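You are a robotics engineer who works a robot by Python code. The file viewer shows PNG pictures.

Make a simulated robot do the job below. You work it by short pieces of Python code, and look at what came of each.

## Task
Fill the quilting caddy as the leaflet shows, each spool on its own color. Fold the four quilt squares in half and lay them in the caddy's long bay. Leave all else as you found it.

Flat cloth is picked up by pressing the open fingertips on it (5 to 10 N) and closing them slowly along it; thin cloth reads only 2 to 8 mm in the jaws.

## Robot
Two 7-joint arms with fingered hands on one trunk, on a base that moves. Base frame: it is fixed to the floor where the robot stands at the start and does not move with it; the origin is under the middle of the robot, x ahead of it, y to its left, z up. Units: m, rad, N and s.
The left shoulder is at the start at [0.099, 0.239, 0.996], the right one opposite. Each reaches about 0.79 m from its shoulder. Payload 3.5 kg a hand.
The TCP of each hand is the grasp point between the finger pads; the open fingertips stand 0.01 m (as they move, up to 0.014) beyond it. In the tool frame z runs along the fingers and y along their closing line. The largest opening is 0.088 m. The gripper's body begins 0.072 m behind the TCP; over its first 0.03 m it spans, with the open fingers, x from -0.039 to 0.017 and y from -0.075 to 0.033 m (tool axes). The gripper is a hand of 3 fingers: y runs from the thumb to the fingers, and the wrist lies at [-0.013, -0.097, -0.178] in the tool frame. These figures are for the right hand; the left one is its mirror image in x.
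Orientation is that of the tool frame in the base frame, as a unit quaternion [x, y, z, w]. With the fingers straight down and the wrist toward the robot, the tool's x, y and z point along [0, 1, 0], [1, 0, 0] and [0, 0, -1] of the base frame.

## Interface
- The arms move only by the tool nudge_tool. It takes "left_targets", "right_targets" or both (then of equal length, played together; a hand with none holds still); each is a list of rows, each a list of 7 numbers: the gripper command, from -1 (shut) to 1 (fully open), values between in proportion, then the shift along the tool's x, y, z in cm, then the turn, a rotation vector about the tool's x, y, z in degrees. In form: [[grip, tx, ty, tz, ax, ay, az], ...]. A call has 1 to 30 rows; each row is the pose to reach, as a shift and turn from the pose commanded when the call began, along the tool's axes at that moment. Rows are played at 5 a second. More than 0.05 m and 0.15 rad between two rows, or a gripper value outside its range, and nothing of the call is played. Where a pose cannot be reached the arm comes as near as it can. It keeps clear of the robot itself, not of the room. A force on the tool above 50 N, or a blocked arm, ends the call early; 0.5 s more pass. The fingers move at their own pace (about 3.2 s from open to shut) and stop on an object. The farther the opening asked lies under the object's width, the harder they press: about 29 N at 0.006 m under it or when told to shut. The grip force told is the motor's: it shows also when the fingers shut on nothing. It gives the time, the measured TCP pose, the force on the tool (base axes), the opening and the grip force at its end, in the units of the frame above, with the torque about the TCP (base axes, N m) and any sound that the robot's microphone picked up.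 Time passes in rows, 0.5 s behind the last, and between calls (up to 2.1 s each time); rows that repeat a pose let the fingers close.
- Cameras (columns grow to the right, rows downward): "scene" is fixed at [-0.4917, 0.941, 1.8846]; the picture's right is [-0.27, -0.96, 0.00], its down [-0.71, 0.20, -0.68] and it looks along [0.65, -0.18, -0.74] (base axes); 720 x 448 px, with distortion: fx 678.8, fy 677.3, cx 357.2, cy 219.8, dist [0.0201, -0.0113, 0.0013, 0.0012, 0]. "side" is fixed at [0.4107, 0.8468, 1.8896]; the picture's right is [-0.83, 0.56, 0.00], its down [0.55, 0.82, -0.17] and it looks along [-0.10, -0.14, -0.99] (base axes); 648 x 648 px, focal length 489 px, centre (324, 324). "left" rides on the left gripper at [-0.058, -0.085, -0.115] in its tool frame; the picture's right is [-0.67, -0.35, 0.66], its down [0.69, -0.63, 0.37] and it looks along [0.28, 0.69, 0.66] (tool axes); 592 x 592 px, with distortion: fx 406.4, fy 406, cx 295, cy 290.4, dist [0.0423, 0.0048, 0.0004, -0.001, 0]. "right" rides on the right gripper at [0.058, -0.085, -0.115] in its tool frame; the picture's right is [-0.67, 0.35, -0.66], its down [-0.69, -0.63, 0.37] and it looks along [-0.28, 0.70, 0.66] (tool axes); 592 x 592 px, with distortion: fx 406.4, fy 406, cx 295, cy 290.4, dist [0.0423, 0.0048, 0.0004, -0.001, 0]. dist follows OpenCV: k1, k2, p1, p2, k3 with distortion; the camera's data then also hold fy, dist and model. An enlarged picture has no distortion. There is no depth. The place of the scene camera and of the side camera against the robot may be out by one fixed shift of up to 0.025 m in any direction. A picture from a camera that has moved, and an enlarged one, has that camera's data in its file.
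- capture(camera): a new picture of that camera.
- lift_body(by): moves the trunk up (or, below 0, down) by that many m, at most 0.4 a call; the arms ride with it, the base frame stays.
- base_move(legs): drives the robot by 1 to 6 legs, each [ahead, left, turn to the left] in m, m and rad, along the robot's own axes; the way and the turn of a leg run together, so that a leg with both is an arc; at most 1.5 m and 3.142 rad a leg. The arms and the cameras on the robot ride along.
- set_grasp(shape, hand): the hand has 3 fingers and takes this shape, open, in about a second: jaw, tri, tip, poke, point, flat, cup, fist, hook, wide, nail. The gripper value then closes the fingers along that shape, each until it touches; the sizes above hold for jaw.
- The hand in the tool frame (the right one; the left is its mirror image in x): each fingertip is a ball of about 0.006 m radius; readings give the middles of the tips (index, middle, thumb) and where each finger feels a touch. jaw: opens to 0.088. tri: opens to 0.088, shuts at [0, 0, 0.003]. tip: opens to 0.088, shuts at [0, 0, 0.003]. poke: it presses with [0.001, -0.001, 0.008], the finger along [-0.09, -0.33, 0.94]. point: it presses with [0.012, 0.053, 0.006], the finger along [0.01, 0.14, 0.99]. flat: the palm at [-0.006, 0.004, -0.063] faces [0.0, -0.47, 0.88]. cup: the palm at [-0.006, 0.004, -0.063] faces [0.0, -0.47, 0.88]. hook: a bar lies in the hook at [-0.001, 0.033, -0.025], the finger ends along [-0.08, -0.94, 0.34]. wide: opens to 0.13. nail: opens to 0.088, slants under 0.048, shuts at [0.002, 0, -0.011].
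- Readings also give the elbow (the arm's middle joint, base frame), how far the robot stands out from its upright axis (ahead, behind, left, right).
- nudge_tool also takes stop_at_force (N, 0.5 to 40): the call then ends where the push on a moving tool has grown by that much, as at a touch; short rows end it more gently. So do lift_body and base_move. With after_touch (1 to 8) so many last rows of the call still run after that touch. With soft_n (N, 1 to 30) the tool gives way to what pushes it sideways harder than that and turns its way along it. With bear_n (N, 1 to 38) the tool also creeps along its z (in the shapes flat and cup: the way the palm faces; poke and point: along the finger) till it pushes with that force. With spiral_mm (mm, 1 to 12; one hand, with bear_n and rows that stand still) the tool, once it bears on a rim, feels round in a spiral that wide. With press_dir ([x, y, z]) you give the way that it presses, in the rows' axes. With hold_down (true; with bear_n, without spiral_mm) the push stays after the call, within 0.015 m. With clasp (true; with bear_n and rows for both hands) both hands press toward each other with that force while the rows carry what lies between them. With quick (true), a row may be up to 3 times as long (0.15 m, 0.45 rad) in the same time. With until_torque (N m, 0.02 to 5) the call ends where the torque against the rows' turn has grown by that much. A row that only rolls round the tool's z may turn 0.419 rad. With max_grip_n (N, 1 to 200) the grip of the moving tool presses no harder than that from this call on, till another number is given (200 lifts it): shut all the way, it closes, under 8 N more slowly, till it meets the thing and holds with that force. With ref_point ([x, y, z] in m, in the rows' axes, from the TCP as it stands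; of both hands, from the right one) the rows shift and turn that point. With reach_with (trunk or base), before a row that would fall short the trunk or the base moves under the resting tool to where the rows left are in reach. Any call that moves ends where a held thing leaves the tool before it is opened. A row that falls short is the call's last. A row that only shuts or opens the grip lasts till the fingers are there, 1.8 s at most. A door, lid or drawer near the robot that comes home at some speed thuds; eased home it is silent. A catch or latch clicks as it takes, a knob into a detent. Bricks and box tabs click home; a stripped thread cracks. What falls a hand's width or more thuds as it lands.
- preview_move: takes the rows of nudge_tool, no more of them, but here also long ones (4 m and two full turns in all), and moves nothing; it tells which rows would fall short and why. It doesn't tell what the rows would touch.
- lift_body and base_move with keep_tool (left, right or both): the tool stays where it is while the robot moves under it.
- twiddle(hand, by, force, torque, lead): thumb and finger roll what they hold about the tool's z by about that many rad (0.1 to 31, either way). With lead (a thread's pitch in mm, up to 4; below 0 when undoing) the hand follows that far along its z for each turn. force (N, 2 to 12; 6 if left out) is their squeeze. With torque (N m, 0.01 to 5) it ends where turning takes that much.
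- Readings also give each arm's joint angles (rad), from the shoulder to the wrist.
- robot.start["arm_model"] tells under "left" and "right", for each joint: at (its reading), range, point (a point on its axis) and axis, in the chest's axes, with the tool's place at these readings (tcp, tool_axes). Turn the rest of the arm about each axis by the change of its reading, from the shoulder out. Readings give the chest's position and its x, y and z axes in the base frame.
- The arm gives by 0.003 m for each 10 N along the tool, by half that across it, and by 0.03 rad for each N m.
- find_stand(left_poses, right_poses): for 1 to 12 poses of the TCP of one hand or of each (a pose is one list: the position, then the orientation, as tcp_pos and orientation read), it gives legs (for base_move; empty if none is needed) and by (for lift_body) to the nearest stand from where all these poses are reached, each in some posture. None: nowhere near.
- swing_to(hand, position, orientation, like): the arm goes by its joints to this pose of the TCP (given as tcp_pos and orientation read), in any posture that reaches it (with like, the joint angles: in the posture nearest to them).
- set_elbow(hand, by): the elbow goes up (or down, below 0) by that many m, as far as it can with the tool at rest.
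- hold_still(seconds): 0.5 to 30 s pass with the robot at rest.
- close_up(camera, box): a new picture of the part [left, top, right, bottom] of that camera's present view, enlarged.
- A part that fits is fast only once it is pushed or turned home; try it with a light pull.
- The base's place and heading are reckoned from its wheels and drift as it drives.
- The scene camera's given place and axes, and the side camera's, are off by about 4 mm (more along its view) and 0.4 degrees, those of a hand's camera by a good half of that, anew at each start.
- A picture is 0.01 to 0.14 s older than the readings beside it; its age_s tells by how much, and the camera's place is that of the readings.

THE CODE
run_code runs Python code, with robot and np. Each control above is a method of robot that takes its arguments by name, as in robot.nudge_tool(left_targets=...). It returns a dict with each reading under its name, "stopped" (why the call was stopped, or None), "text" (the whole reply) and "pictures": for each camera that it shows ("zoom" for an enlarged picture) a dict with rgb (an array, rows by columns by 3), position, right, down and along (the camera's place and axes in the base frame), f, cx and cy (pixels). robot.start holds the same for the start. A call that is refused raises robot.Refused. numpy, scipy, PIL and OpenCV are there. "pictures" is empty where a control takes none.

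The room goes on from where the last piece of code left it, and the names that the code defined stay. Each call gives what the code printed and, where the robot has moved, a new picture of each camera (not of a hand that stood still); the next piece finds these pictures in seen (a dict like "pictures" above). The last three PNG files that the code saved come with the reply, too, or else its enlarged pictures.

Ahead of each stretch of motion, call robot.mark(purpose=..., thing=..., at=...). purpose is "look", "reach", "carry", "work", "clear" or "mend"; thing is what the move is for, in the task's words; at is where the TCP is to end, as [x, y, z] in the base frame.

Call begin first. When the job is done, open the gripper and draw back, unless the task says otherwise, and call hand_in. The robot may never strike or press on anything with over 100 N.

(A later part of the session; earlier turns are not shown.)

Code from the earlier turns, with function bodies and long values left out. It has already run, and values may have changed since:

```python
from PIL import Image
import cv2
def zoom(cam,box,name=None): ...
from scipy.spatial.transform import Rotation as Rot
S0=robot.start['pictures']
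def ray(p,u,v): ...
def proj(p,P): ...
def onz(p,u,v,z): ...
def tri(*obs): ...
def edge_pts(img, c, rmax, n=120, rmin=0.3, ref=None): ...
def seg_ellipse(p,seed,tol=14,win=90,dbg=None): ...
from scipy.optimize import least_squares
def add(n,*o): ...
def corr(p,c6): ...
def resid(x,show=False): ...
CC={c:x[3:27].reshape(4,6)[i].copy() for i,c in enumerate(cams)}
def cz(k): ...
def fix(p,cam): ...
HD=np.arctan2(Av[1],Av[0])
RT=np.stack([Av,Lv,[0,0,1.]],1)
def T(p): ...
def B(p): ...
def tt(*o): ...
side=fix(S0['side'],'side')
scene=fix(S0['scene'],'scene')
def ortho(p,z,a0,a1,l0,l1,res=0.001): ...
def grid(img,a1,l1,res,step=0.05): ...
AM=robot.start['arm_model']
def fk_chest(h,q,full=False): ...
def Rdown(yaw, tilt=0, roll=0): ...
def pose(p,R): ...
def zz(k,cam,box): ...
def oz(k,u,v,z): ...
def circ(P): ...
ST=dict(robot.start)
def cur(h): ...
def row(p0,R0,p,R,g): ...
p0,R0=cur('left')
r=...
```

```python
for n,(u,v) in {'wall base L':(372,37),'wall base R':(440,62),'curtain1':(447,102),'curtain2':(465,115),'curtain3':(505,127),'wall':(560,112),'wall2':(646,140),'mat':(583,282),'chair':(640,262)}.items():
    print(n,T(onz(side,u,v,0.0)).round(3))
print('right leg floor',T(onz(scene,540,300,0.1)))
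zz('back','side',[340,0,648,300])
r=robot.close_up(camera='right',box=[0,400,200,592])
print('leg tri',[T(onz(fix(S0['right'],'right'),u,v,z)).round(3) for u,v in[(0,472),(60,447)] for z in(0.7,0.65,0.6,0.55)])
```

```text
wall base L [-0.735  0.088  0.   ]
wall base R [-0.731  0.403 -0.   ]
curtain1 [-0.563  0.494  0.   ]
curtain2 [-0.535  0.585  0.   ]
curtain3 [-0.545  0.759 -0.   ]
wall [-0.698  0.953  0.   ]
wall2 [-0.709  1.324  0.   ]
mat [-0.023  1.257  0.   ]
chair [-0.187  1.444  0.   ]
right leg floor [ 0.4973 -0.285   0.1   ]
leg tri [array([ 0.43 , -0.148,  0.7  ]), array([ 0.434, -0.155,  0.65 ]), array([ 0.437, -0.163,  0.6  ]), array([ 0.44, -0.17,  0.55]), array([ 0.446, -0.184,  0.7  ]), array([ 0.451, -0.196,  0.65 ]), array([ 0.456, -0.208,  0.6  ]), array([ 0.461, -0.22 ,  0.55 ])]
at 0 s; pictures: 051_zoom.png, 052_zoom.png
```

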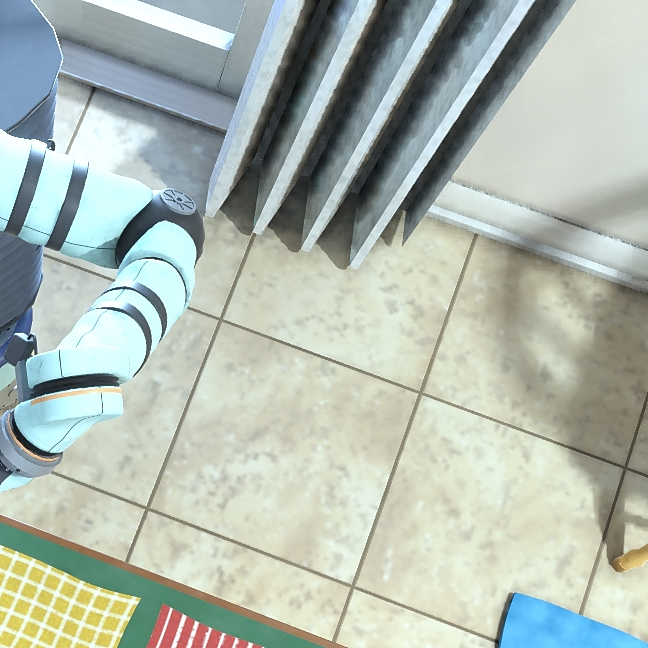

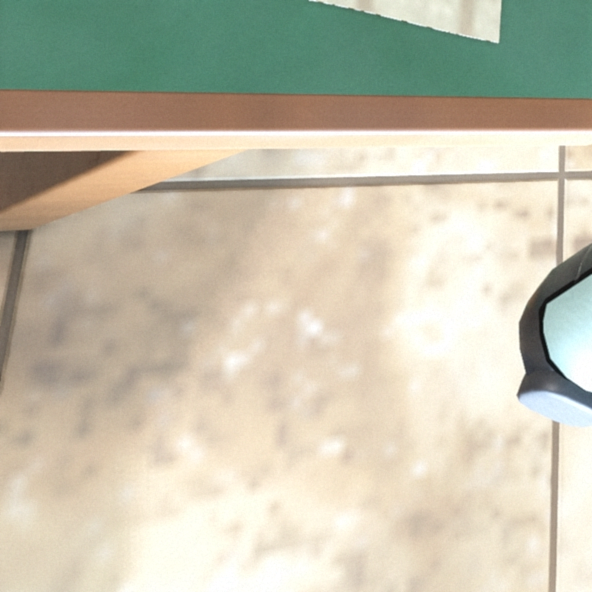

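```python
LOG=[]
def upd(r):
    global ST
    for k,v in r.items():
        if k not in('pictures','text'): ST[k]=v
    LOG.append({k:v for k,v in r.items() if k!='pictures'})
    return r
WO=np.zeros(3)   # world = Rz(WO[2]) * odom + WO[:2]   (base frame numbers)
def Rz(a): return np.array([[np.cos(a),-np.sin(a),0],[np.sin(a),np.cos(a),0],[0,0,1.]])
def o2t(p): return T(np.array(p)@Rz(WO[2]).T+np.array([WO[0],WO[1],0]))
def t2o(p): return (B(p)-np.array([WO[0],WO[1],0]))@Rz(WO[2])
def Rt(yaw_deg=0,tilt=0,roll=0): return Rdown(HD-WO[2]+np.radians(yaw_deg),np.radians(tilt),np.radians(roll))
def base_t():
    x,y,h=ST['robot x, y, heading'];p=o2t([x,y,0]);return np.array([p[0],p[1],h+WO[2]-HD])
def show(h=None):
    b=base_t();print('t',ST['time'],'stopped',ST['stopped'],'base',b[:2].round(4),round(np.degrees(b[2]),2),'chest',o2t(ST['chest position']).round(3))
    for k in(['left','right'] if h is None else [h]):
        p,R=cur(k);Rw=RT.T@Rz(WO[2])@R
        print(k,o2t(p).round(4),'yaw %.1f'%np.degrees(np.arctan2(Rw[1,1],Rw[0,1])),'zaxis',Rw[:,2].round(3),'w',ST[k+'_grip_width'],'gf',ST[k+'_grasp_force'],'F',(RT.T@np.array(ST[k+'_ft_force'])).round(1),'elbow',o2t(ST[k+'_elbow']).round(3),'q',np.round(ST[k+'_joint angles'],2))
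def mark(purpose,thing,at_t): robot.mark(purpose=purpose,thing=thing,at=[float(v) for v in t2o(at_t)])
mark('reach','pin tin',[0.912,0.737,0.79])
r=upd(robot.base_move(legs=[[0.0,0.30,float(HD+0.004)]]));print(r['text']);show()
```

```text
time: 2.5
left_tcp_pos: [-0.2445, 0.8683, 0.8895]
left_orientation: [0.462, 0.887, -0.002, 0.0]
left_ft_force: [-2.0, -0.9, 1.0]
left_torque: [0.26, -0.11, 0.02]
left_grip_width: 0.0877
left_grasp_force: 0.0
left_shape: jaw
left_fingertips: [[-0.0044, 0.0494, 0.002], [0.0096, 0.0497, 0.0028], [0.0002, -0.0508, 0.0008]]
left_joint angles: [-0.733, 0.782, 1.539, 2.059, 2.349, -1.805, 0.194]
left_elbow: [-0.432, 0.59, 0.929]
right_tcp_pos: [0.2448, 0.6228, 0.9772]
right_orientation: [0.462, 0.887, -0.002, 0.002]
right_ft_force: [1.6, 1.3, 0.3]
right_torque: [-0.01, 0.15, -0.03]
right_grip_width: 0.0877
right_grasp_force: 0.3
right_shape: jaw
right_fingertips: [[0.0043, 0.049, 0.0017], [-0.0084, 0.0504, 0.0033], [-0.0005, -0.0503, 0.0018]]
right_joint angles: [2.585, 0.576, -1.555, 1.789, -2.077, 1.71, -1.901]
right_elbow: [0.331, 0.319, 1.206]
trunk travel left (down, up): [-0.092, 0.363]
robot x, y, heading: [-0.0854, 0.2789, 0.612]
stands out: [0.53, 0.26, 0.64, 0.29]
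chest position: [-0.0282, 0.3241, 0.9993]
chest axes: [[0.7722, 0.5367, -0.3401], [-0.5716, 0.8205, -0.0031], [0.2774, 0.1968, 0.9404]]
t 2.5 stopped None base [0.0843 0.2792] 1.24 chest [0.157 0.285 0.999]
left [0.2803 0.8574 0.8895] yaw 1.1 zaxis [-0.004 -0.002 -1.   ] w 0.0877 gf 0.0 F [-2.2  0.4  1. ] elbow [-0.03   0.731  0.929] q [-0.73  0.78  1.54  2.06  2.35 -1.8   0.19]
right [0.5501 0.3811 0.9772] yaw 1.1 zaxis [-0.002 -0.005 -1.   ] w 0.0877 gf 0.3 F [2.1 0.2 0.3] elbow [0.453 0.081 1.206] q [ 2.58  0.58 -1.56  1.79 -2.08  1.71 -1.9 ]
at 2 s; pictures: scene, right, left, side
```

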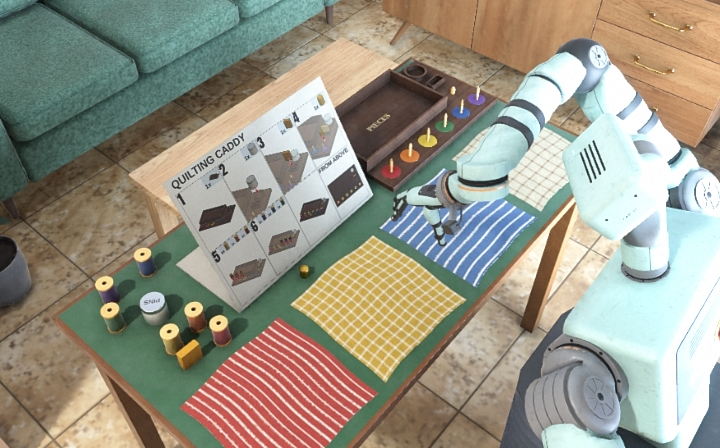

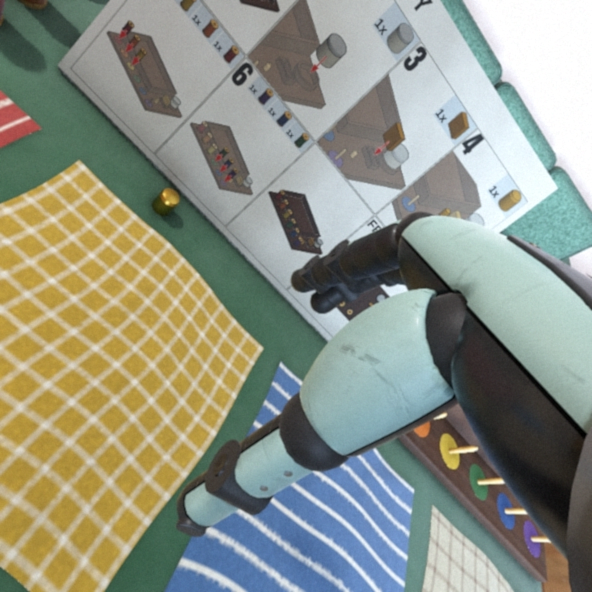

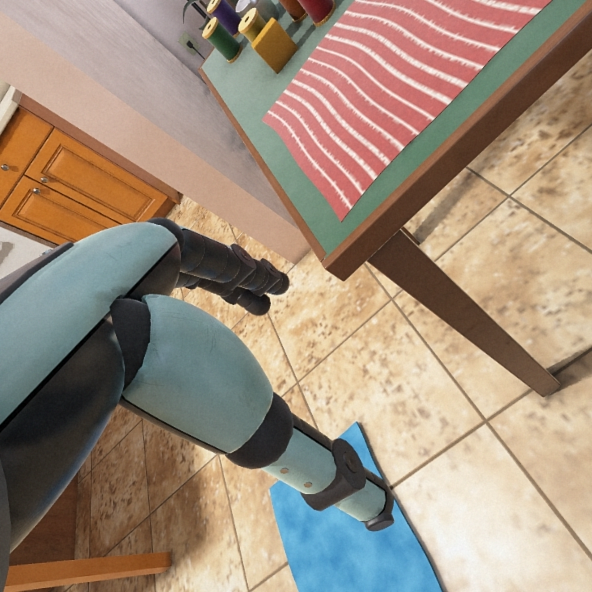

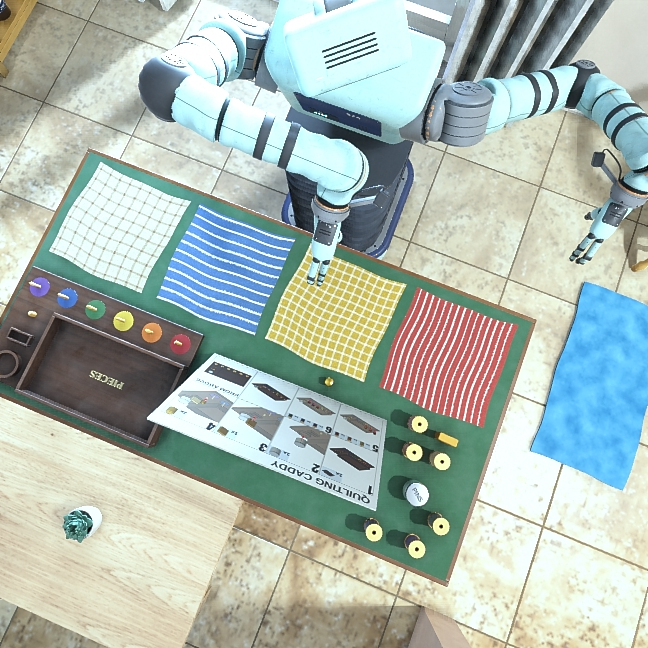

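```python
HC={'left':np.zeros(6),'right':np.zeros(6)}   # hand camera correction in tool axes
for h in HC:
    R=Rot.from_quat(robot.start[h+'_orientation']).as_matrix();HC[h]=np.r_[R.T@CC[h][:3],R.T@CC[h][3:]]
NOM={h:np.stack([S0[h][k] for k in('right','down','along')],1) for h in HC}
NOM={h:Rot.from_quat(robot.start[h+'_orientation']).as_matrix().T@NOM[h] for h in HC}
def hand(p,h,wo=None,hc=None):
    wo=WO if wo is None else wo;hc=HC[h] if hc is None else hc
    Rtool=np.stack([p[k] for k in('right','down','along')],1)@NOM[h].T
    q=corr(p,np.r_[Rtool@hc[:3],Rtool@hc[3:]]);R=Rz(wo[2])
    q['position']=R@q['position']+[wo[0],wo[1],0]
    for k in('right','down','along'):q[k]=R@q[k]
    return q
A0,A1,L0,L1=0.42,1.09,-0.32,0.90
def nrm(img,m):
    g=cv2.cvtColor(img,cv2.COLOR_RGB2GRAY).astype(np.float32);m=m.astype(np.float32)
    bl=lambda x,s:cv2.GaussianBlur(x,(0,0),s)
    g=bl(g*m,1.0)/(bl(m,1.0)+1e-4);mu=bl(g*m,10)/(bl(m,10)+1e-4);d=(g-mu)*m
    return d/np.sqrt(bl(d*d,12)/(bl(m,12)+1e-4)+25)
def omask(p,z,pm=None):
    q=dict(p);q['rgb']=np.full(p['rgb'].shape[:2],255,np.uint8) if pm is None else pm
    return ortho(q,z,A0,A1,L0,L1)>250
def px(a,l): return ((L1-l)/0.001,(A1-a)/0.001)
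REF={}
o1,o2=ortho(cz('c1_side'),0.7587,A0,A1,L0,L1),ortho(cz('c2_side'),0.7587,A0,A1,L0,L1);c=int(px(0,0.29)[0]);o1[:,:c]=o2[:,:c]
m=np.zeros(o1.shape[:2],np.uint8);cv2.rectangle(m,tuple(map(int,px(0.742,0.85))),tuple(map(int,px(0.46,-0.272))),1,-1);cv2.rectangle(m,tuple(map(int,px(0.53,0.36))),tuple(map(int,px(0.44,0.285))),0,-1)
REF['cloth']=(o1,m>0,0.7587)
def handmask(h):
    m=np.full((592,592),255,np.uint8);poly=np.array([(280,265),(400,200),(500,220),(592,280),(592,592),(520,592),(410,440),(330,485),(200,550),(165,530),(170,480),(280,385)])
    if h=='left':poly=np.c_[586-poly[:,0],poly[:,1]];poly[poly[:,0]<0,0]=0
    cv2.fillPoly(m,[poly],0);return m
def locate(p,h,extra=None,dbg=False):
    wo=WO.copy();ref,rm,z=REF['cloth']
    if extra is not None: rm=rm&extra
    for it in range(2):
        q=hand(p,h,wo);o=ortho(q,z,A0,A1,L0,L1);m=omask(q,z,handmask(h))
        pc=T(q['position']);yy,xx=np.mgrid[:m.shape[0],:m.shape[1]];cx,cy=px(pc[0],pc[1]);m&=np.hypot(xx-cx,yy-cy)<1000*2.0*(pc[2]-z)
        a=nrm(o,m&rm);b=nrm(ref,rm);mm=cv2.erode((m&rm).astype(np.uint8),np.ones((7,7)))>0
        ys,xs=np.nonzero(mm);ys=ys[::3];xs=xs[::3];c0=np.array([xs.mean(),ys.mean()]);av=a[ys,xs]
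        from scipy.ndimage import map_coordinates as mc
        def f(v):
            x=xs-c0[0];y=ys-c0[1];t=v[2]/200
            return mc(b,[c0[1]+v[1]+x*np.sin(t)+y*np.cos(t),c0[0]+v[0]+x*np.cos(t)-y*np.sin(t)],order=1)-av
        st=[(0,0,0)] if it else sorted([(i,j,k) for i in range(-15,16,3) for j in range(-15,16,3) for k in(-4,-2,0,2,4)],key=lambda v:(f(v)**2).mean())[:3]
        s=min((least_squares(f,np.array(v,float)+0.01,diff_step=None,loss='soft_l1') for v in st),key=lambda s:s.cost);v=s.x
        cw=B([A1-c0[1]*0.001,L1-c0[0]*0.001,0]);dw=B([-v[1]*0.001,-v[0]*0.001,0]);th=-v[2]/200
        t=Rz(th)@(np.array([wo[0],wo[1],0])-cw)+cw+dw;wo=np.array([t[0],t[1],wo[2]+th])
    cc=np.corrcoef(s.fun+av,av)[0,1]
    if dbg: Image.fromarray(np.clip(np.dstack([a,b,b])*60+128,0,255).astype(np.uint8)).save('loc.png')
    co=(cw-[wo[0],wo[1],0])@Rz(wo[2])
    print(h,'corr %.2f n %d'%(cc,len(xs)),'at',T(cw)[:2].round(3),'shift vs WO mm',((T(cw)-o2t(co))[:2]*1000).round(1),'dth deg %.2f'%np.degrees(wo[2]-WO[2]))
    return wo
PIC={'p1':dict(seen)}
for h in('left','right'): print(locate(S0[h],h))
for h in('left','right'): print(locate(seen[h],h,dbg=True))
print('leg foot',T(onz(hand(seen['left'],'left'),552,392,0)),T(onz(scene,530,332,0)))
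```

```text
left corr 0.98 n 32401 at [0.611 0.234] shift vs WO mm [-0.2 -0.3] dth deg -0.09
[-0.0008  0.0002 -0.0015]
right corr 0.99 n 14641 at [ 0.608 -0.19 ] shift vs WO mm [-0.2 -0.6] dth deg 0.03
[ 0.0002 -0.0009  0.0005]
left corr 0.98 n 15163 at [0.568 0.744] shift vs WO mm [ 1.9 -0.7] dth deg -0.15
[-0.0004  0.0006 -0.0026]
right corr 0.97 n 28428 at [0.654 0.267] shift vs WO mm [2.  0.1] dth deg 0.01
[0.0017 0.0011 0.0002]
leg foot [0.4706 0.83   0.    ] [ 0.4787 -0.2284 -0.    ]
at 2 s; pictures: loc.png
```

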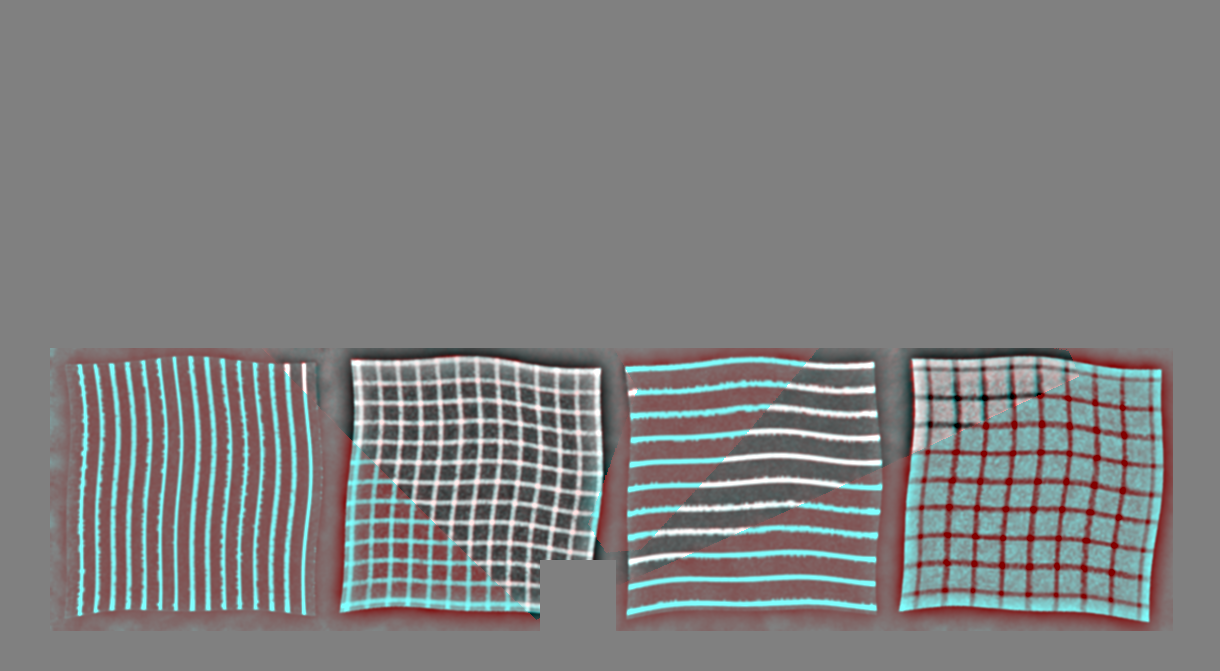

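```python
WO=np.array([0.0017,0.0011,0.0])
def leg_to(b0,b1):
    th=b1[2]-b0[2];d=(Rz(-b0[2])[:2,:2])@(np.array(b1[:2])-b0[:2])
    if abs(th)>1e-4:
        V=np.array([[np.sin(th),-(1-np.cos(th))],[1-np.cos(th),np.sin(th)]])/th;d=np.linalg.solve(V,d)
    return [float(d[0]),float(d[1]),float(th)]
def drive(*goals,**kw):
    b=base_t();legs=[]
    for g in goals:
        g=np.array([g[0],g[1],np.radians(g[2])]);legs.append(leg_to(b,g));b=g
    r=upd(robot.base_move(legs=legs,**kw));show();return r
r=drive((0.17,0.62,0))
for h in('right',): 
    if h in r['pictures']: print(locate(r['pictures'][h],h))
print(r['pictures'].keys())
```

```text
t 5.4 stopped None base [0.1635 0.6219] -0.54 chest [0.24  0.625 0.999]
left [0.379  1.1936 0.8907] yaw -0.4 zaxis [-0.001  0.002 -1.   ] w 0.0877 gf 0.1 F [-2.2  0.7  0.6] elbow [0.065 1.078 0.929] q [-0.73  0.78  1.54  2.06  2.35 -1.8   0.19]
right [0.6353 0.7097 0.9776] yaw -0.4 zaxis [-0.002 -0.001 -1.   ] w 0.0877 gf 0.1 F [2. 1. 1.] elbow [0.529 0.413 1.207] q [ 2.58  0.58 -1.55  1.79 -2.08  1.71 -1.9 ]
dict_keys([])
at 5 s; pictures: scene, right, left, side
```

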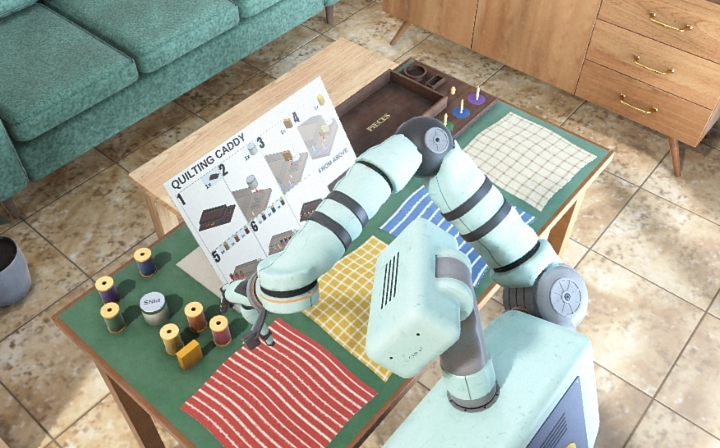

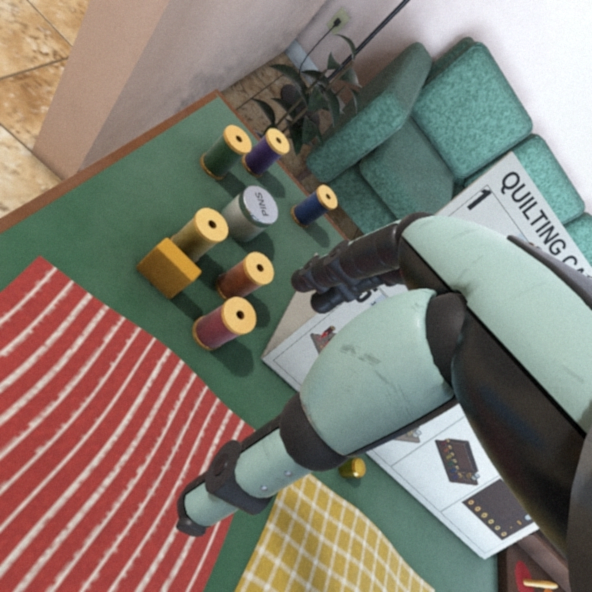

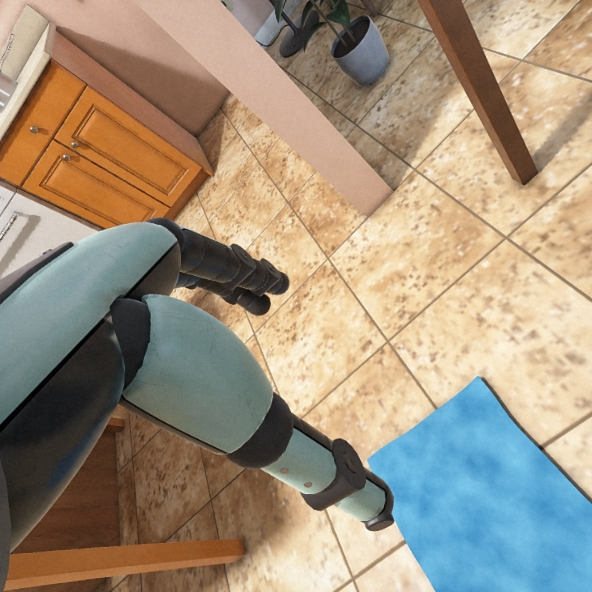

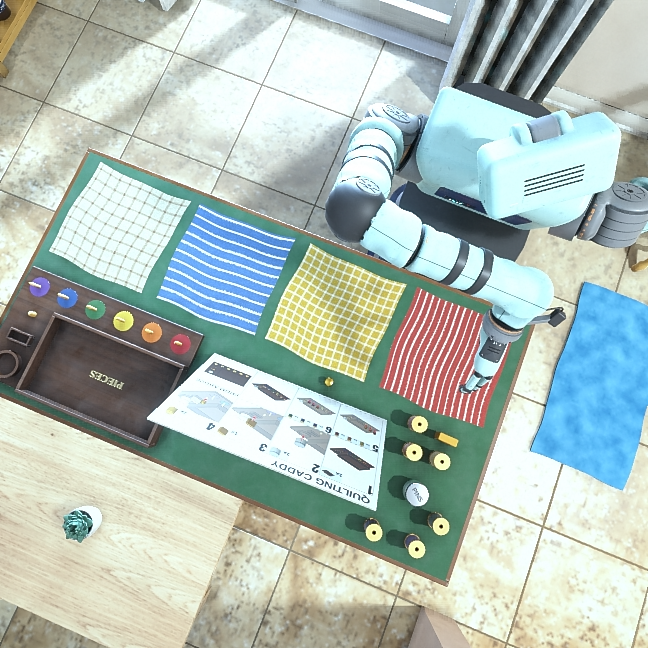

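```python
from scipy.spatial.transform import Slerp
PIC['p2']=dict(seen);WO=locate(seen['right'],'right');print(WO)
GR={'left':1.0,'right':1.0}
def gw(w): return float(np.clip(2*w/0.088-1,-1,1))
def dense(h,wps,blend):
    p0,R0=cur(h);P=[p0]+[t2o(w[0]) for w in wps];Rs=[R0]
    for w in wps: Rs.append(w[1] if len(w)>1 and w[1] is not None else Rs[-1])
    G=[GR[h]]
    for w in wps: G.append(w[2] if len(w)>2 and w[2] is not None else G[-1])
    P=np.array(P);n=len(P);sl=np.linalg.norm(np.diff(P,axis=0),axis=1)+1e-9
    bl=[blend]*n if np.isscalar(blend) else [0]+list(blend)+[0]
    pts=[];us=[];last=0.0
    def lin(u):
        i=min(int(u),n-2);return P[i]+(u-i)*(P[i+1]-P[i])
    for i in range(1,n-1):
        a=min(bl[i]/sl[i-1],(i-last) if i==1 else min(i-last,0.999));b=min(bl[i]/sl[i],0.5 if i<n-2 else 1.0)
        if i>1 or True: a=min(a,i-last)
        for u in np.linspace(last,i-a,30,endpoint=False):pts.append(lin(u));us.append(u)
        q0,q2=lin(i-a),lin(i+b)
        for t in np.linspace(0,1,30,endpoint=False):
            pts.append((1-t)**2*q0+2*t*(1-t)*P[i]+t*t*q2);us.append((1-t)**2*(i-a)+2*t*(1-t)*i+t*t*(i+b))
        last=i+b
    for u in np.linspace(last,n-1,30):pts.append(lin(u));us.append(u)
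    pts=np.array(pts);us=np.clip(us,0,n-1);sp=Slerp(np.arange(n),Rot.from_matrix(np.array(Rs)));rr=sp(us)
    dr=(rr[:-1].inv()*rr[1:]).magnitude();s=np.r_[0,np.cumsum(np.maximum(np.linalg.norm(np.diff(pts,axis=0),axis=1),dr*0.34)+1e-9)]
    return dict(p0=p0,R0=R0,pts=pts,us=us,s=s,sp=sp,G=G)
def prof(N,ramp=2,tail=3):
    v=np.minimum(1,np.minimum((np.arange(N)+1)/(ramp+1),(N-np.arange(N))/(tail+1)));return np.cumsum(v)/v.sum(),v.max()/v.sum()
def plan(left=None,right=None,step=0.04,blend=0.05,nmin=1,tail=3,ramp=2,hold=0):
    D={h:dense(h,w,blend[h] if isinstance(blend,dict) else blend) for h,w in(('left',left),('right',right)) if w}
    N=nmin
    while max(d['s'][-1] for d in D.values())*prof(N,ramp,tail)[1]>step:N+=1
    out={};abs_={}
    for h,d in D.items():
        ss=prof(N,ramp,tail)[0]*d['s'][-1];rows=[];ab=[]
        for s in ss:
            u=min(np.interp(s,d['s'],d['us']),len(d['G'])-1);p=np.array([np.interp(s,d['s'],d['pts'][:,k]) for k in range(3)]);R=d['sp']([u])[0].as_matrix()
            rows.append(row(d['p0'],d['R0'],p,R,d['G'][max(1,min(int(np.ceil(u-1e-6)),len(d['G'])-1))]));ab.append((p,R))
        rows+=[rows[-1]]*hold;out[h+'_targets']=rows;abs_[h]=ab
    return out,abs_
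def nudge(out,**kw):
    r=upd(robot.nudge_tool(**out,**kw))
    for h in('left','right'):
        if h+'_targets' in out: GR[h]=out[h+'_targets'][-1][0]
    ex={k:v for k,v in r.items() if k not in KNOWN}
    if ex:print(ex)
    return r
KNOWN=set(robot.start)|{'text','pictures'}
def flow(left=None,right=None,step=0.04,blend=0.05,nmin=1,tail=3,ramp=2,hold=0,check=True,**kw):
    out,ab=plan(left,right,step,blend,nmin,tail,ramp,hold)
    if check:
        t=robot.preview_move(**out)['text']
        if 'every row is in reach' not in t: raise RuntimeError(t)
    r=nudge(out,**kw);print('rows',len(next(iter(out.values()))));show(None if left and right else('left' if left else 'right'));return r
def chestT():
    return np.array(ST['chest position']),np.array(ST['chest axes']).T
def ik(h,q,p,R,pc,Rc,it=20):
    q=np.array(q,float);rg=np.array(AM[h]['range']);pt=Rc.T@(p-pc);Rr=Rc.T@R
    for i in range(it):
        P,Rq,pts,axs=fk_chest(h,q,True);e=np.r_[pt-P,0.3*Rot.from_matrix(Rr@Rq.T).as_rotvec()]
        if np.linalg.norm(e)<1e-4:break
        J=np.r_[np.cross(axs,P-pts).T,0.3*axs.T];dq=J.T@np.linalg.solve(J@J.T+1e-4*np.eye(6),e);dq*=min(1,0.3/np.abs(dq).max())
        q=np.clip(q+dq,rg[:,0]+0.03,rg[:,1]-0.03)
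    return q,np.linalg.norm(e),pts@Rc.T+pc
def sim(ab,every=3):
    pc,Rc=chestT()
    for h,a in ab.items():
        q=ST[h+'_joint angles']
        for i,(p,R) in enumerate(a):
            q,e,pts=ik(h,q,p,R,pc,Rc)
            if i%every==0 or i==len(a)-1:print(h,i,o2t(p).round(3),'elbow',o2t(pts[3]).round(3),'q',q.round(2),'err %.3f'%e)
out,ab=plan(left=[([0.62,1.04,0.90],Rt(-15),gw(0.068))],right=[([0.765,0.755,0.90],Rt(1.2),gw(0.028)),([0.781,0.7605,0.84],Rt(1.2))])
sim(ab)
print(robot.preview_move(**out)['text'])
out,ab=plan(left=[([0.62,1.04,0.90],Rt(-15),gw(0.068)),([0.89,0.77,0.88],Rt(-15)),([0.912,0.737,0.79],Rt(-15))]);sim(ab)
```

```text
right corr 0.98 n 14332 at [0.676 0.62 ] shift vs WO mm [2.  5.5] dth deg 0.22
[0.0037 0.0059 0.0038]
left 0 [0.389 1.191 0.891] elbow [0.072 1.086 0.929] q [-0.72  0.81  1.52  2.08  2.33 -1.79  0.22] err 0.000
left 3 [0.475 1.135 0.894] elbow [0.124 1.127 0.946] q [-0.65  1.02  1.39  2.18  2.2  -1.65  0.39] err 0.000
left 6 [0.572 1.072 0.898] elbow [0.214 1.163 0.985] q [-0.52  1.36  1.17  2.16  2.06 -1.47  0.54] err 0.000
left 9 [0.62 1.04 0.9 ] elbow [0.264 1.168 1.018] q [-0.45  1.56  1.03  2.09  2.02 -1.33  0.56] err 0.000
right 0 [0.645 0.717 0.973] elbow [0.536 0.422 1.2  ] q [ 2.56  0.56 -1.57  1.76 -2.09  1.69 -1.91] err 0.000
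right 3 [0.707 0.737 0.935] elbow [0.558 0.445 1.162] q [ 2.45  0.46 -1.62  1.54 -2.14  1.58 -1.99] err 0.000
right 6 [0.767 0.756 0.88 ] elbow [0.575 0.475 1.11 ] q [ 2.31  0.32 -1.67  1.26 -2.17  1.45 -2.07] err 0.000
right 9 [0.781 0.76  0.84 ] elbow [0.58  0.486 1.081] q [ 2.23  0.26 -1.69  1.18 -2.2   1.39 -2.05] err 0.000
every row is in reach
left fingertips at the last pose, as now bent (base frame): [[-0.015, 1.214, 0.899], [-0.019, 1.227, 0.898], [-0.111, 1.187, 0.9]]
right fingertips at the last pose, as now bent (base frame): [[0.263, 1.091, 0.84], [0.272, 1.08, 0.839], [0.184, 1.03, 0.84]]
left 0 [0.39  1.191 0.891] elbow [0.072 1.086 0.929] q [-0.72  0.81  1.52  2.08  2.33 -1.79  0.22] err 0.000
left 3 [0.476 1.134 0.894] elbow [0.125 1.128 0.946] q [-0.64  1.03  1.38  2.18  2.2  -1.65  0.4 ] err 0.000
left 6 [0.574 1.07  0.898] elbow [0.216 1.164 0.987] q [-0.52  1.37  1.16  2.16  2.06 -1.46  0.54] err 0.000
left 9 [0.664 0.996 0.897] elbow [0.315 1.157 1.062] q [-0.42  1.79  0.9   2.05  1.94 -1.14  0.65] err 0.000
left 12 [0.746 0.914 0.891] elbow [0.414 1.088 1.14 ] q [-0.5   2.28  0.81  1.84  1.93 -0.79  0.74] err 0.000
left 15 [0.829 0.831 0.885] elbow [0.482 1.036 1.123] q [-0.83  2.54  1.14  1.47  1.97 -0.84  0.78] err 0.049
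left 18 [0.899 0.757 0.843] elbow [0.494 1.045 1.08 ] q [-1.12  2.54  1.49  1.21  1.76 -0.97  0.89] err 0.222
left 21 [0.912 0.737 0.79 ] elbow [0.494 1.047 1.077] q [-1.12  2.54  1.37  1.21  1.67 -0.82  0.96] err 0.274
at 5 s; pictures: scene, side
```

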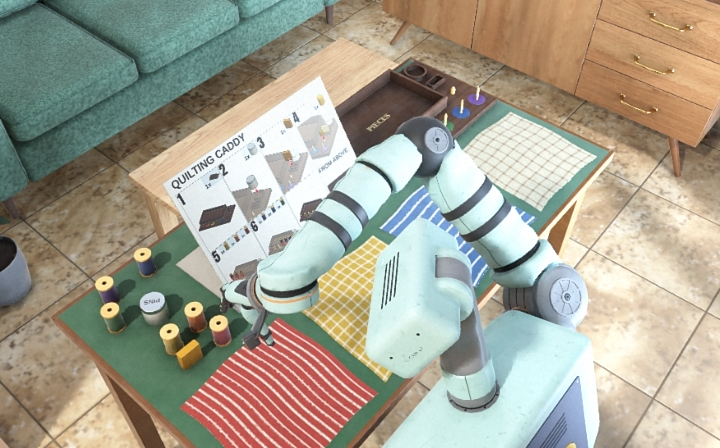

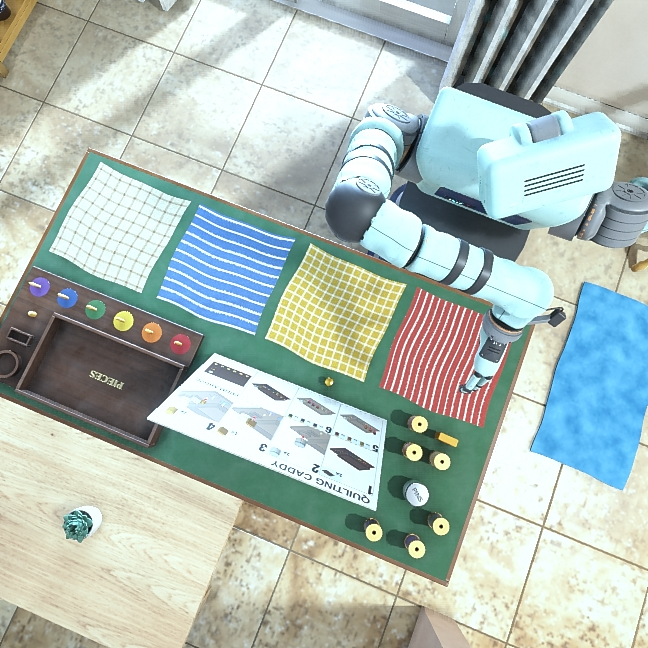

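```python
print(robot.preview_move(**out)['text'])
pc,Rc=chestT()
for name,pt,R in[('tin',[0.912,0.737,0.79],Rt(-15)),('stage',[0.62,1.04,0.90],Rt(-15))]:
    rng=np.random.default_rng(1);sols=[]
    rg=np.array(AM['left']['range'])
    for i in range(60):
        q,e,pts=ik('left',rng.uniform(rg[:,0],rg[:,1]),t2o(pt),R,pc,Rc,100)
        if e<1e-3 and q[4]>0: sols.append((q,o2t(pts[3])))
    for q,el in sorted(sols,key=lambda s:s[0][0]):print(name,q.round(2),el.round(2))
```

```text
every row is in reach
left fingertips at the last pose, as now bent (base frame): [[0.395, 1.123, 0.789], [0.392, 1.136, 0.788], [0.3, 1.096, 0.79]]
tin [ 1.35  0.17  0.08  1.12  0.7  -1.73  0.53] [0.57 0.84 0.85]
tin [ 1.36  0.34 -0.21  1.12  0.93 -1.66  0.67] [0.57 0.88 0.87]
tin [ 1.37  0.08  0.24  1.12  0.56 -1.75  0.43] [0.56 0.81 0.85]
tin [ 1.37  0.08  0.24  1.12  0.56 -1.75  0.43] [0.56 0.81 0.85]
tin [ 1.39  0.42 -0.35  1.12  1.02 -1.61  0.73] [0.58 0.9  0.88]
tin [ 1.43 -0.09  0.55  1.12  2.38  1.72  2.33] [0.56 0.77 0.86]
tin [ 1.47 -0.14  0.68  1.12  0.18 -1.69  0.16] [0.55 0.75 0.87]
tin [ 1.5   0.62 -0.75  1.13  1.25 -1.41  0.85] [0.59 0.93 0.92]
tin [ 1.5   0.63 -0.77  1.13  1.26 -1.4   0.85] [0.59 0.93 0.92]
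tin [ 1.63  0.72 -1.07  1.13  1.41 -1.23  0.9 ] [0.59 0.95 0.96]
tin [ 1.71  0.76 -1.24  1.14  1.48 -1.14  0.91] [0.59 0.95 0.98]
tin [ 1.86  0.78 -1.53  1.14  1.61 -0.96  0.92] [0.59 0.94 1.02]
tin [ 1.89  0.78 -1.6   1.14  1.64 -0.92  0.91] [0.59 0.94 1.03]
tin [ 1.93  0.78 -1.68  1.14  1.68 -0.88  0.91] [0.59 0.94 1.03]
tin [ 2.11 -0.27  2.04  1.13  1.69  1.14  1.97] [0.55 0.68 1.  ]
tin [ 2.11  0.73 -2.05  1.13  1.9  -0.65  0.84] [0.59 0.91 1.07]
tin [ 2.19  0.68 -2.24  1.13  2.06 -0.54  0.76] [0.59 0.9  1.09]
stage [-1.12  1.63  1.51  2.08  2.03 -1.04  0.42] [0.25 1.16 1.08]
stage [-0.93  1.62  1.37  2.08  2.02 -1.11  0.46] [0.25 1.16 1.07]
stage [-0.76  1.61  1.24  2.08  2.02 -1.18  0.49] [0.26 1.16 1.05]
stage [-0.54  1.57  1.09  2.09  2.02 -1.28  0.54] [0.26 1.17 1.03]
stage [-0.47  1.56  1.04  2.09  2.02 -1.32  0.55] [0.26 1.17 1.02]
stage [-0.2   1.48  0.88  2.1   2.02 -1.49  0.62] [0.27 1.17 0.98]
stage [ 0.08  1.35  0.75  2.11  2.04 -1.75  0.72] [0.3  1.16 0.94]
stage [ 0.49  1.02  0.7   2.13  2.21 -2.43  1.04] [0.37 1.12 0.85]
stage [ 0.6   0.91  0.72  2.14  2.41 -2.79  1.27] [0.39 1.1  0.83]
stage [ 0.61  0.91  0.72  2.14  2.43 -2.82  1.3 ] [0.4  1.1  0.82]
stage [ 0.68  2.53 -0.74  2.14  2.83 -0.45 -0.45] [0.28 1.06 1.22]
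stage [ 0.79  2.47 -0.78  2.15  2.63 -0.5  -0.25] [0.27 1.08 1.2 ]
stage [ 1.85  2.25 -1.5   2.18  2.08 -0.98  0.35] [0.25 1.14 1.09]
stage [ 2.03  0.15  1.64  2.18  0.11 -2.83 -0.73] [0.6  0.8  1.03]
stage [ 2.03  0.15  1.64  2.18  0.11 -2.83 -0.73] [0.6  0.8  1.03]
stage [ 2.03  0.15  1.64  2.18  0.72  2.83 -0.12] [0.6  0.8  1.03]
stage [ 2.03  0.15  1.64  2.18  0.72  2.83 -0.12] [0.6  0.8  1.03]
stage [ 2.06  0.16  1.66  2.18  0.79  2.73 -0.04] [0.6  0.8  1.04]
stage [2.36 0.22 1.9  2.18 1.08 2.1  0.31] [0.58 0.8  1.13]
stage [ 2.82  2.36 -2.22  2.16  1.96 -1.44  0.55] [0.27 1.16 0.99]
at 5 s; pictures: scene, side
```

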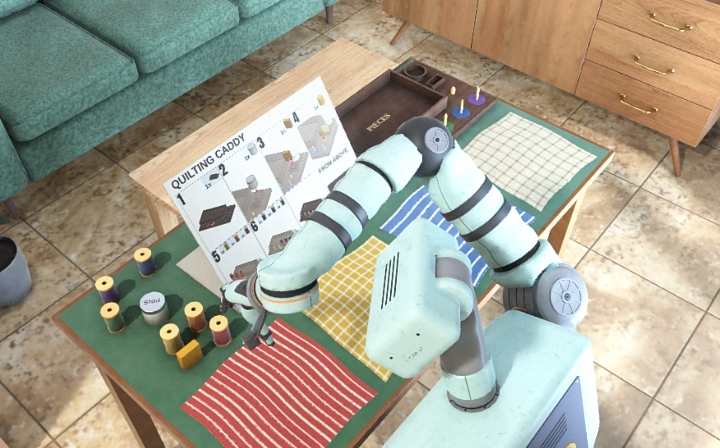

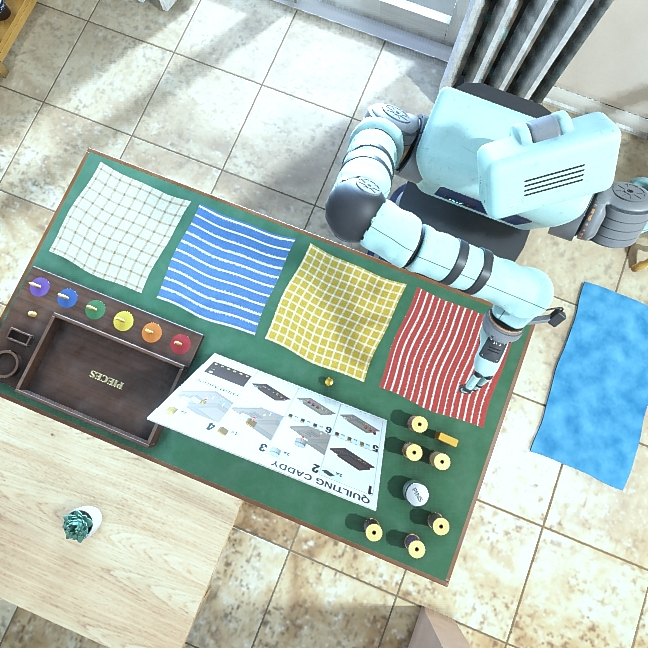

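```python
mark('reach','wax block',[0.781,0.7605,0.84])
r=flow(left=[([0.68,1.02,0.90],Rt(-15),gw(0.068))],right=[([0.765,0.755,0.90],Rt(1.2),gw(0.028)),([0.781,0.7605,0.84],Rt(1.2))])
print(ST['right_fingertips'],ST['left_fingertips'])
```

```text
{"left joints allow a turn about the tool's z of": [0.873, -1.92], "right joints allow a turn about the tool's z of": [0.175, -0.873]}
rows 12
t 8.8 stopped None base [0.1654 0.6254] -0.32 chest [0.244 0.629 0.997]
left [0.6794 1.0196 0.9011] yaw -14.9 zaxis [-0.001 -0.003 -1.   ] w 0.0679 gf 0.0 F [-1.  -0.9  1.5] elbow [0.317 1.157 1.063] q [-0.45  1.8   0.95  1.95  2.01 -1.15  0.55]
right [0.7802 0.7596 0.8418] yaw 1.1 zaxis [-0.004 -0.002 -1.   ] w 0.0269 gf 0.2 F [1.9 2.3 2. ] elbow [0.579 0.482 1.089] q [ 2.26  0.28 -1.7   1.22 -2.19  1.39 -2.03]
[[0.0046, 0.0202, 0.0027], [-0.0093, 0.0203, 0.0031], [0.001, -0.0208, 0.0029]] [[-0.0044, 0.039, 0.0037], [0.0096, 0.0401, 0.0019], [-0.0001, -0.0406, 0.0032]]
at 9 s; pictures: scene, right, left, side
```

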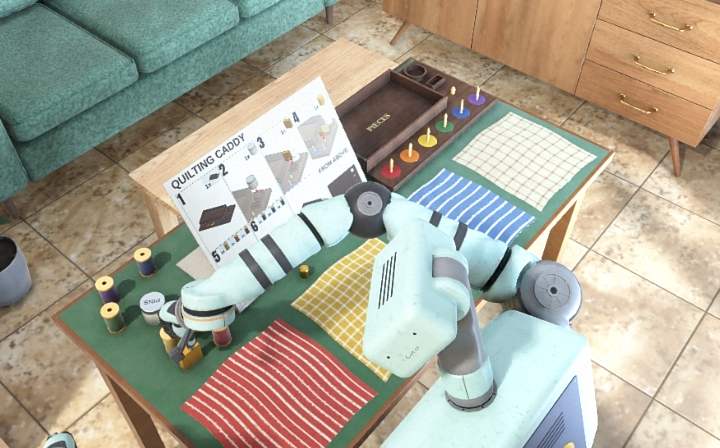

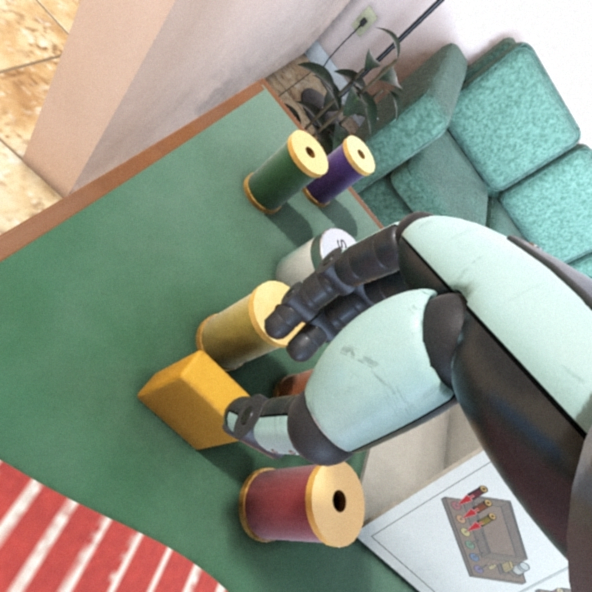

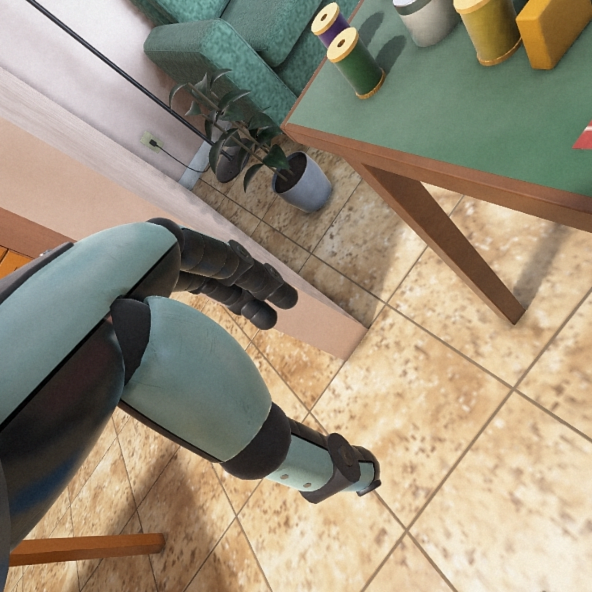

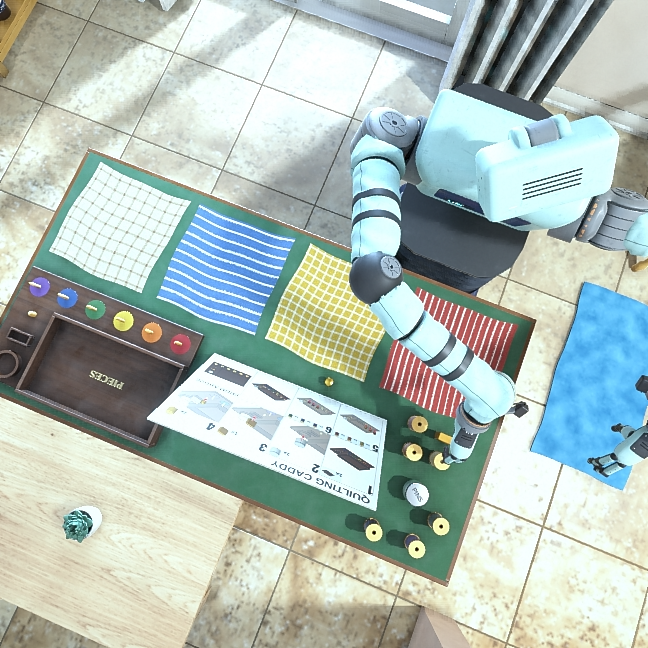

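```python
PIC['p3']=dict(seen)
fr=zoom('right',[190,200,450,460]);fs=zoom('scene',[130,280,250,380]);fd=zoom('side',[410,395,510,495])
def totool(p,h):
    q=dict(p);p0,R0=cur(h);q['position']=R0.T@(p['position']-p0)
    for k in('right','down','along'):q[k]=R0.T@p[k]
    return q
ft=totool(hand(fr,'right',np.zeros(3)),'right')
print(proj(ft,ST['right_fingertips']))
```

```text
[[218.3125 293.2978]
 [269.0212 343.9248]
 [132.8531 502.7676]]
at 9 s; pictures: 064_zoom.png, 065_zoom.png, 066_zoom.png
```

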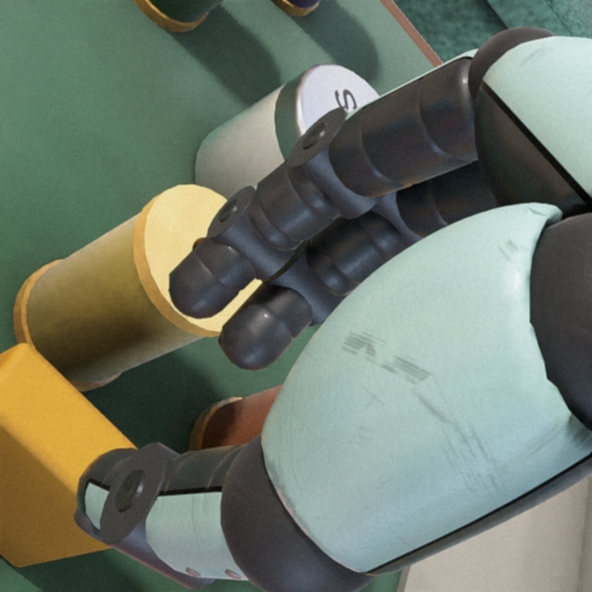

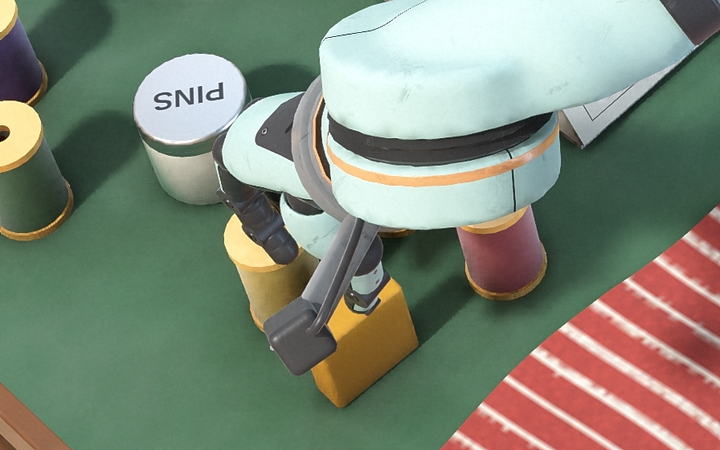

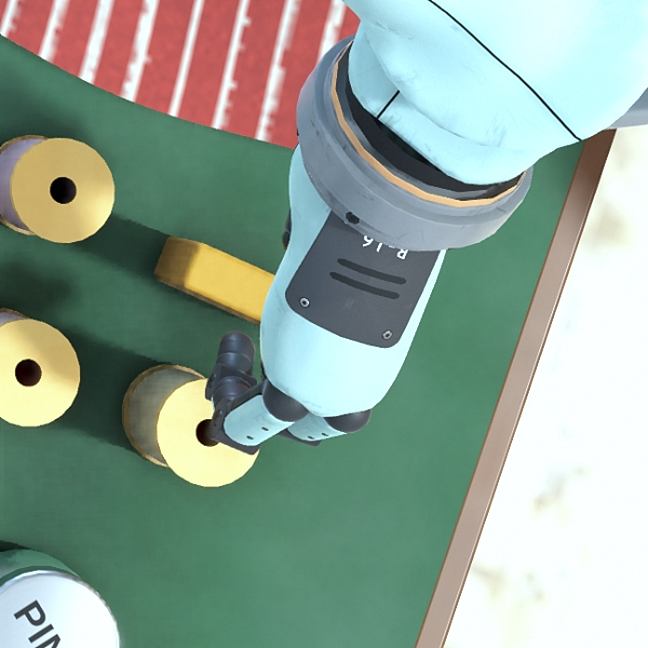

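```python
def onx(p,u,v,x):
    o,d=ray(p,u+15,v+7);return o+d*(x-o[0])/d[0]
for n,u,v,xs in[('DIP',232,210,(0.012,0.014)),('PIP',318,135,(0.015,0.018)),('thumb IP',128,490,(0.008,0.010))]:print(n,[onx(ft,u,v,x) for x in xs])
fr2=zoom('right',[240,290,340,390]);fl2=zoom('left',[220,260,320,360]);fl3=zoom('left',[310,420,410,520])
for p,h in((fr2,'right'),(fl2,'left'),(fl3,'left')):print(proj(totool(hand(p,h,np.zeros(3)),h),ST[h+'_fingertips']),p['f'])
```

```text
DIP [array([ 0.012 ,  0.0268, -0.0091]), array([ 0.014 ,  0.0222, -0.0135])]
PIP [array([ 0.015 ,  0.0296, -0.0311]), array([ 0.018 ,  0.022 , -0.0367])]
thumb IP [array([ 0.008 , -0.0277, -0.013 ]), array([ 0.01  , -0.0299, -0.017 ])]
[[271.4958 227.4586]
 [402.7449 358.4965]
 [ 50.3012 769.6291]] 2406.6
[[ 393.8061  199.8628]
 [ 252.2415  306.491 ]
 [ 839.2459 1207.0553]] 2404.7
[[-138.8548 -743.0934]
 [-281.4496 -635.6892]
 [ 309.8266  271.4289]] 2422.2
at 9 s; pictures: 067_zoom.png, 068_zoom.png, 069_zoom.png
```

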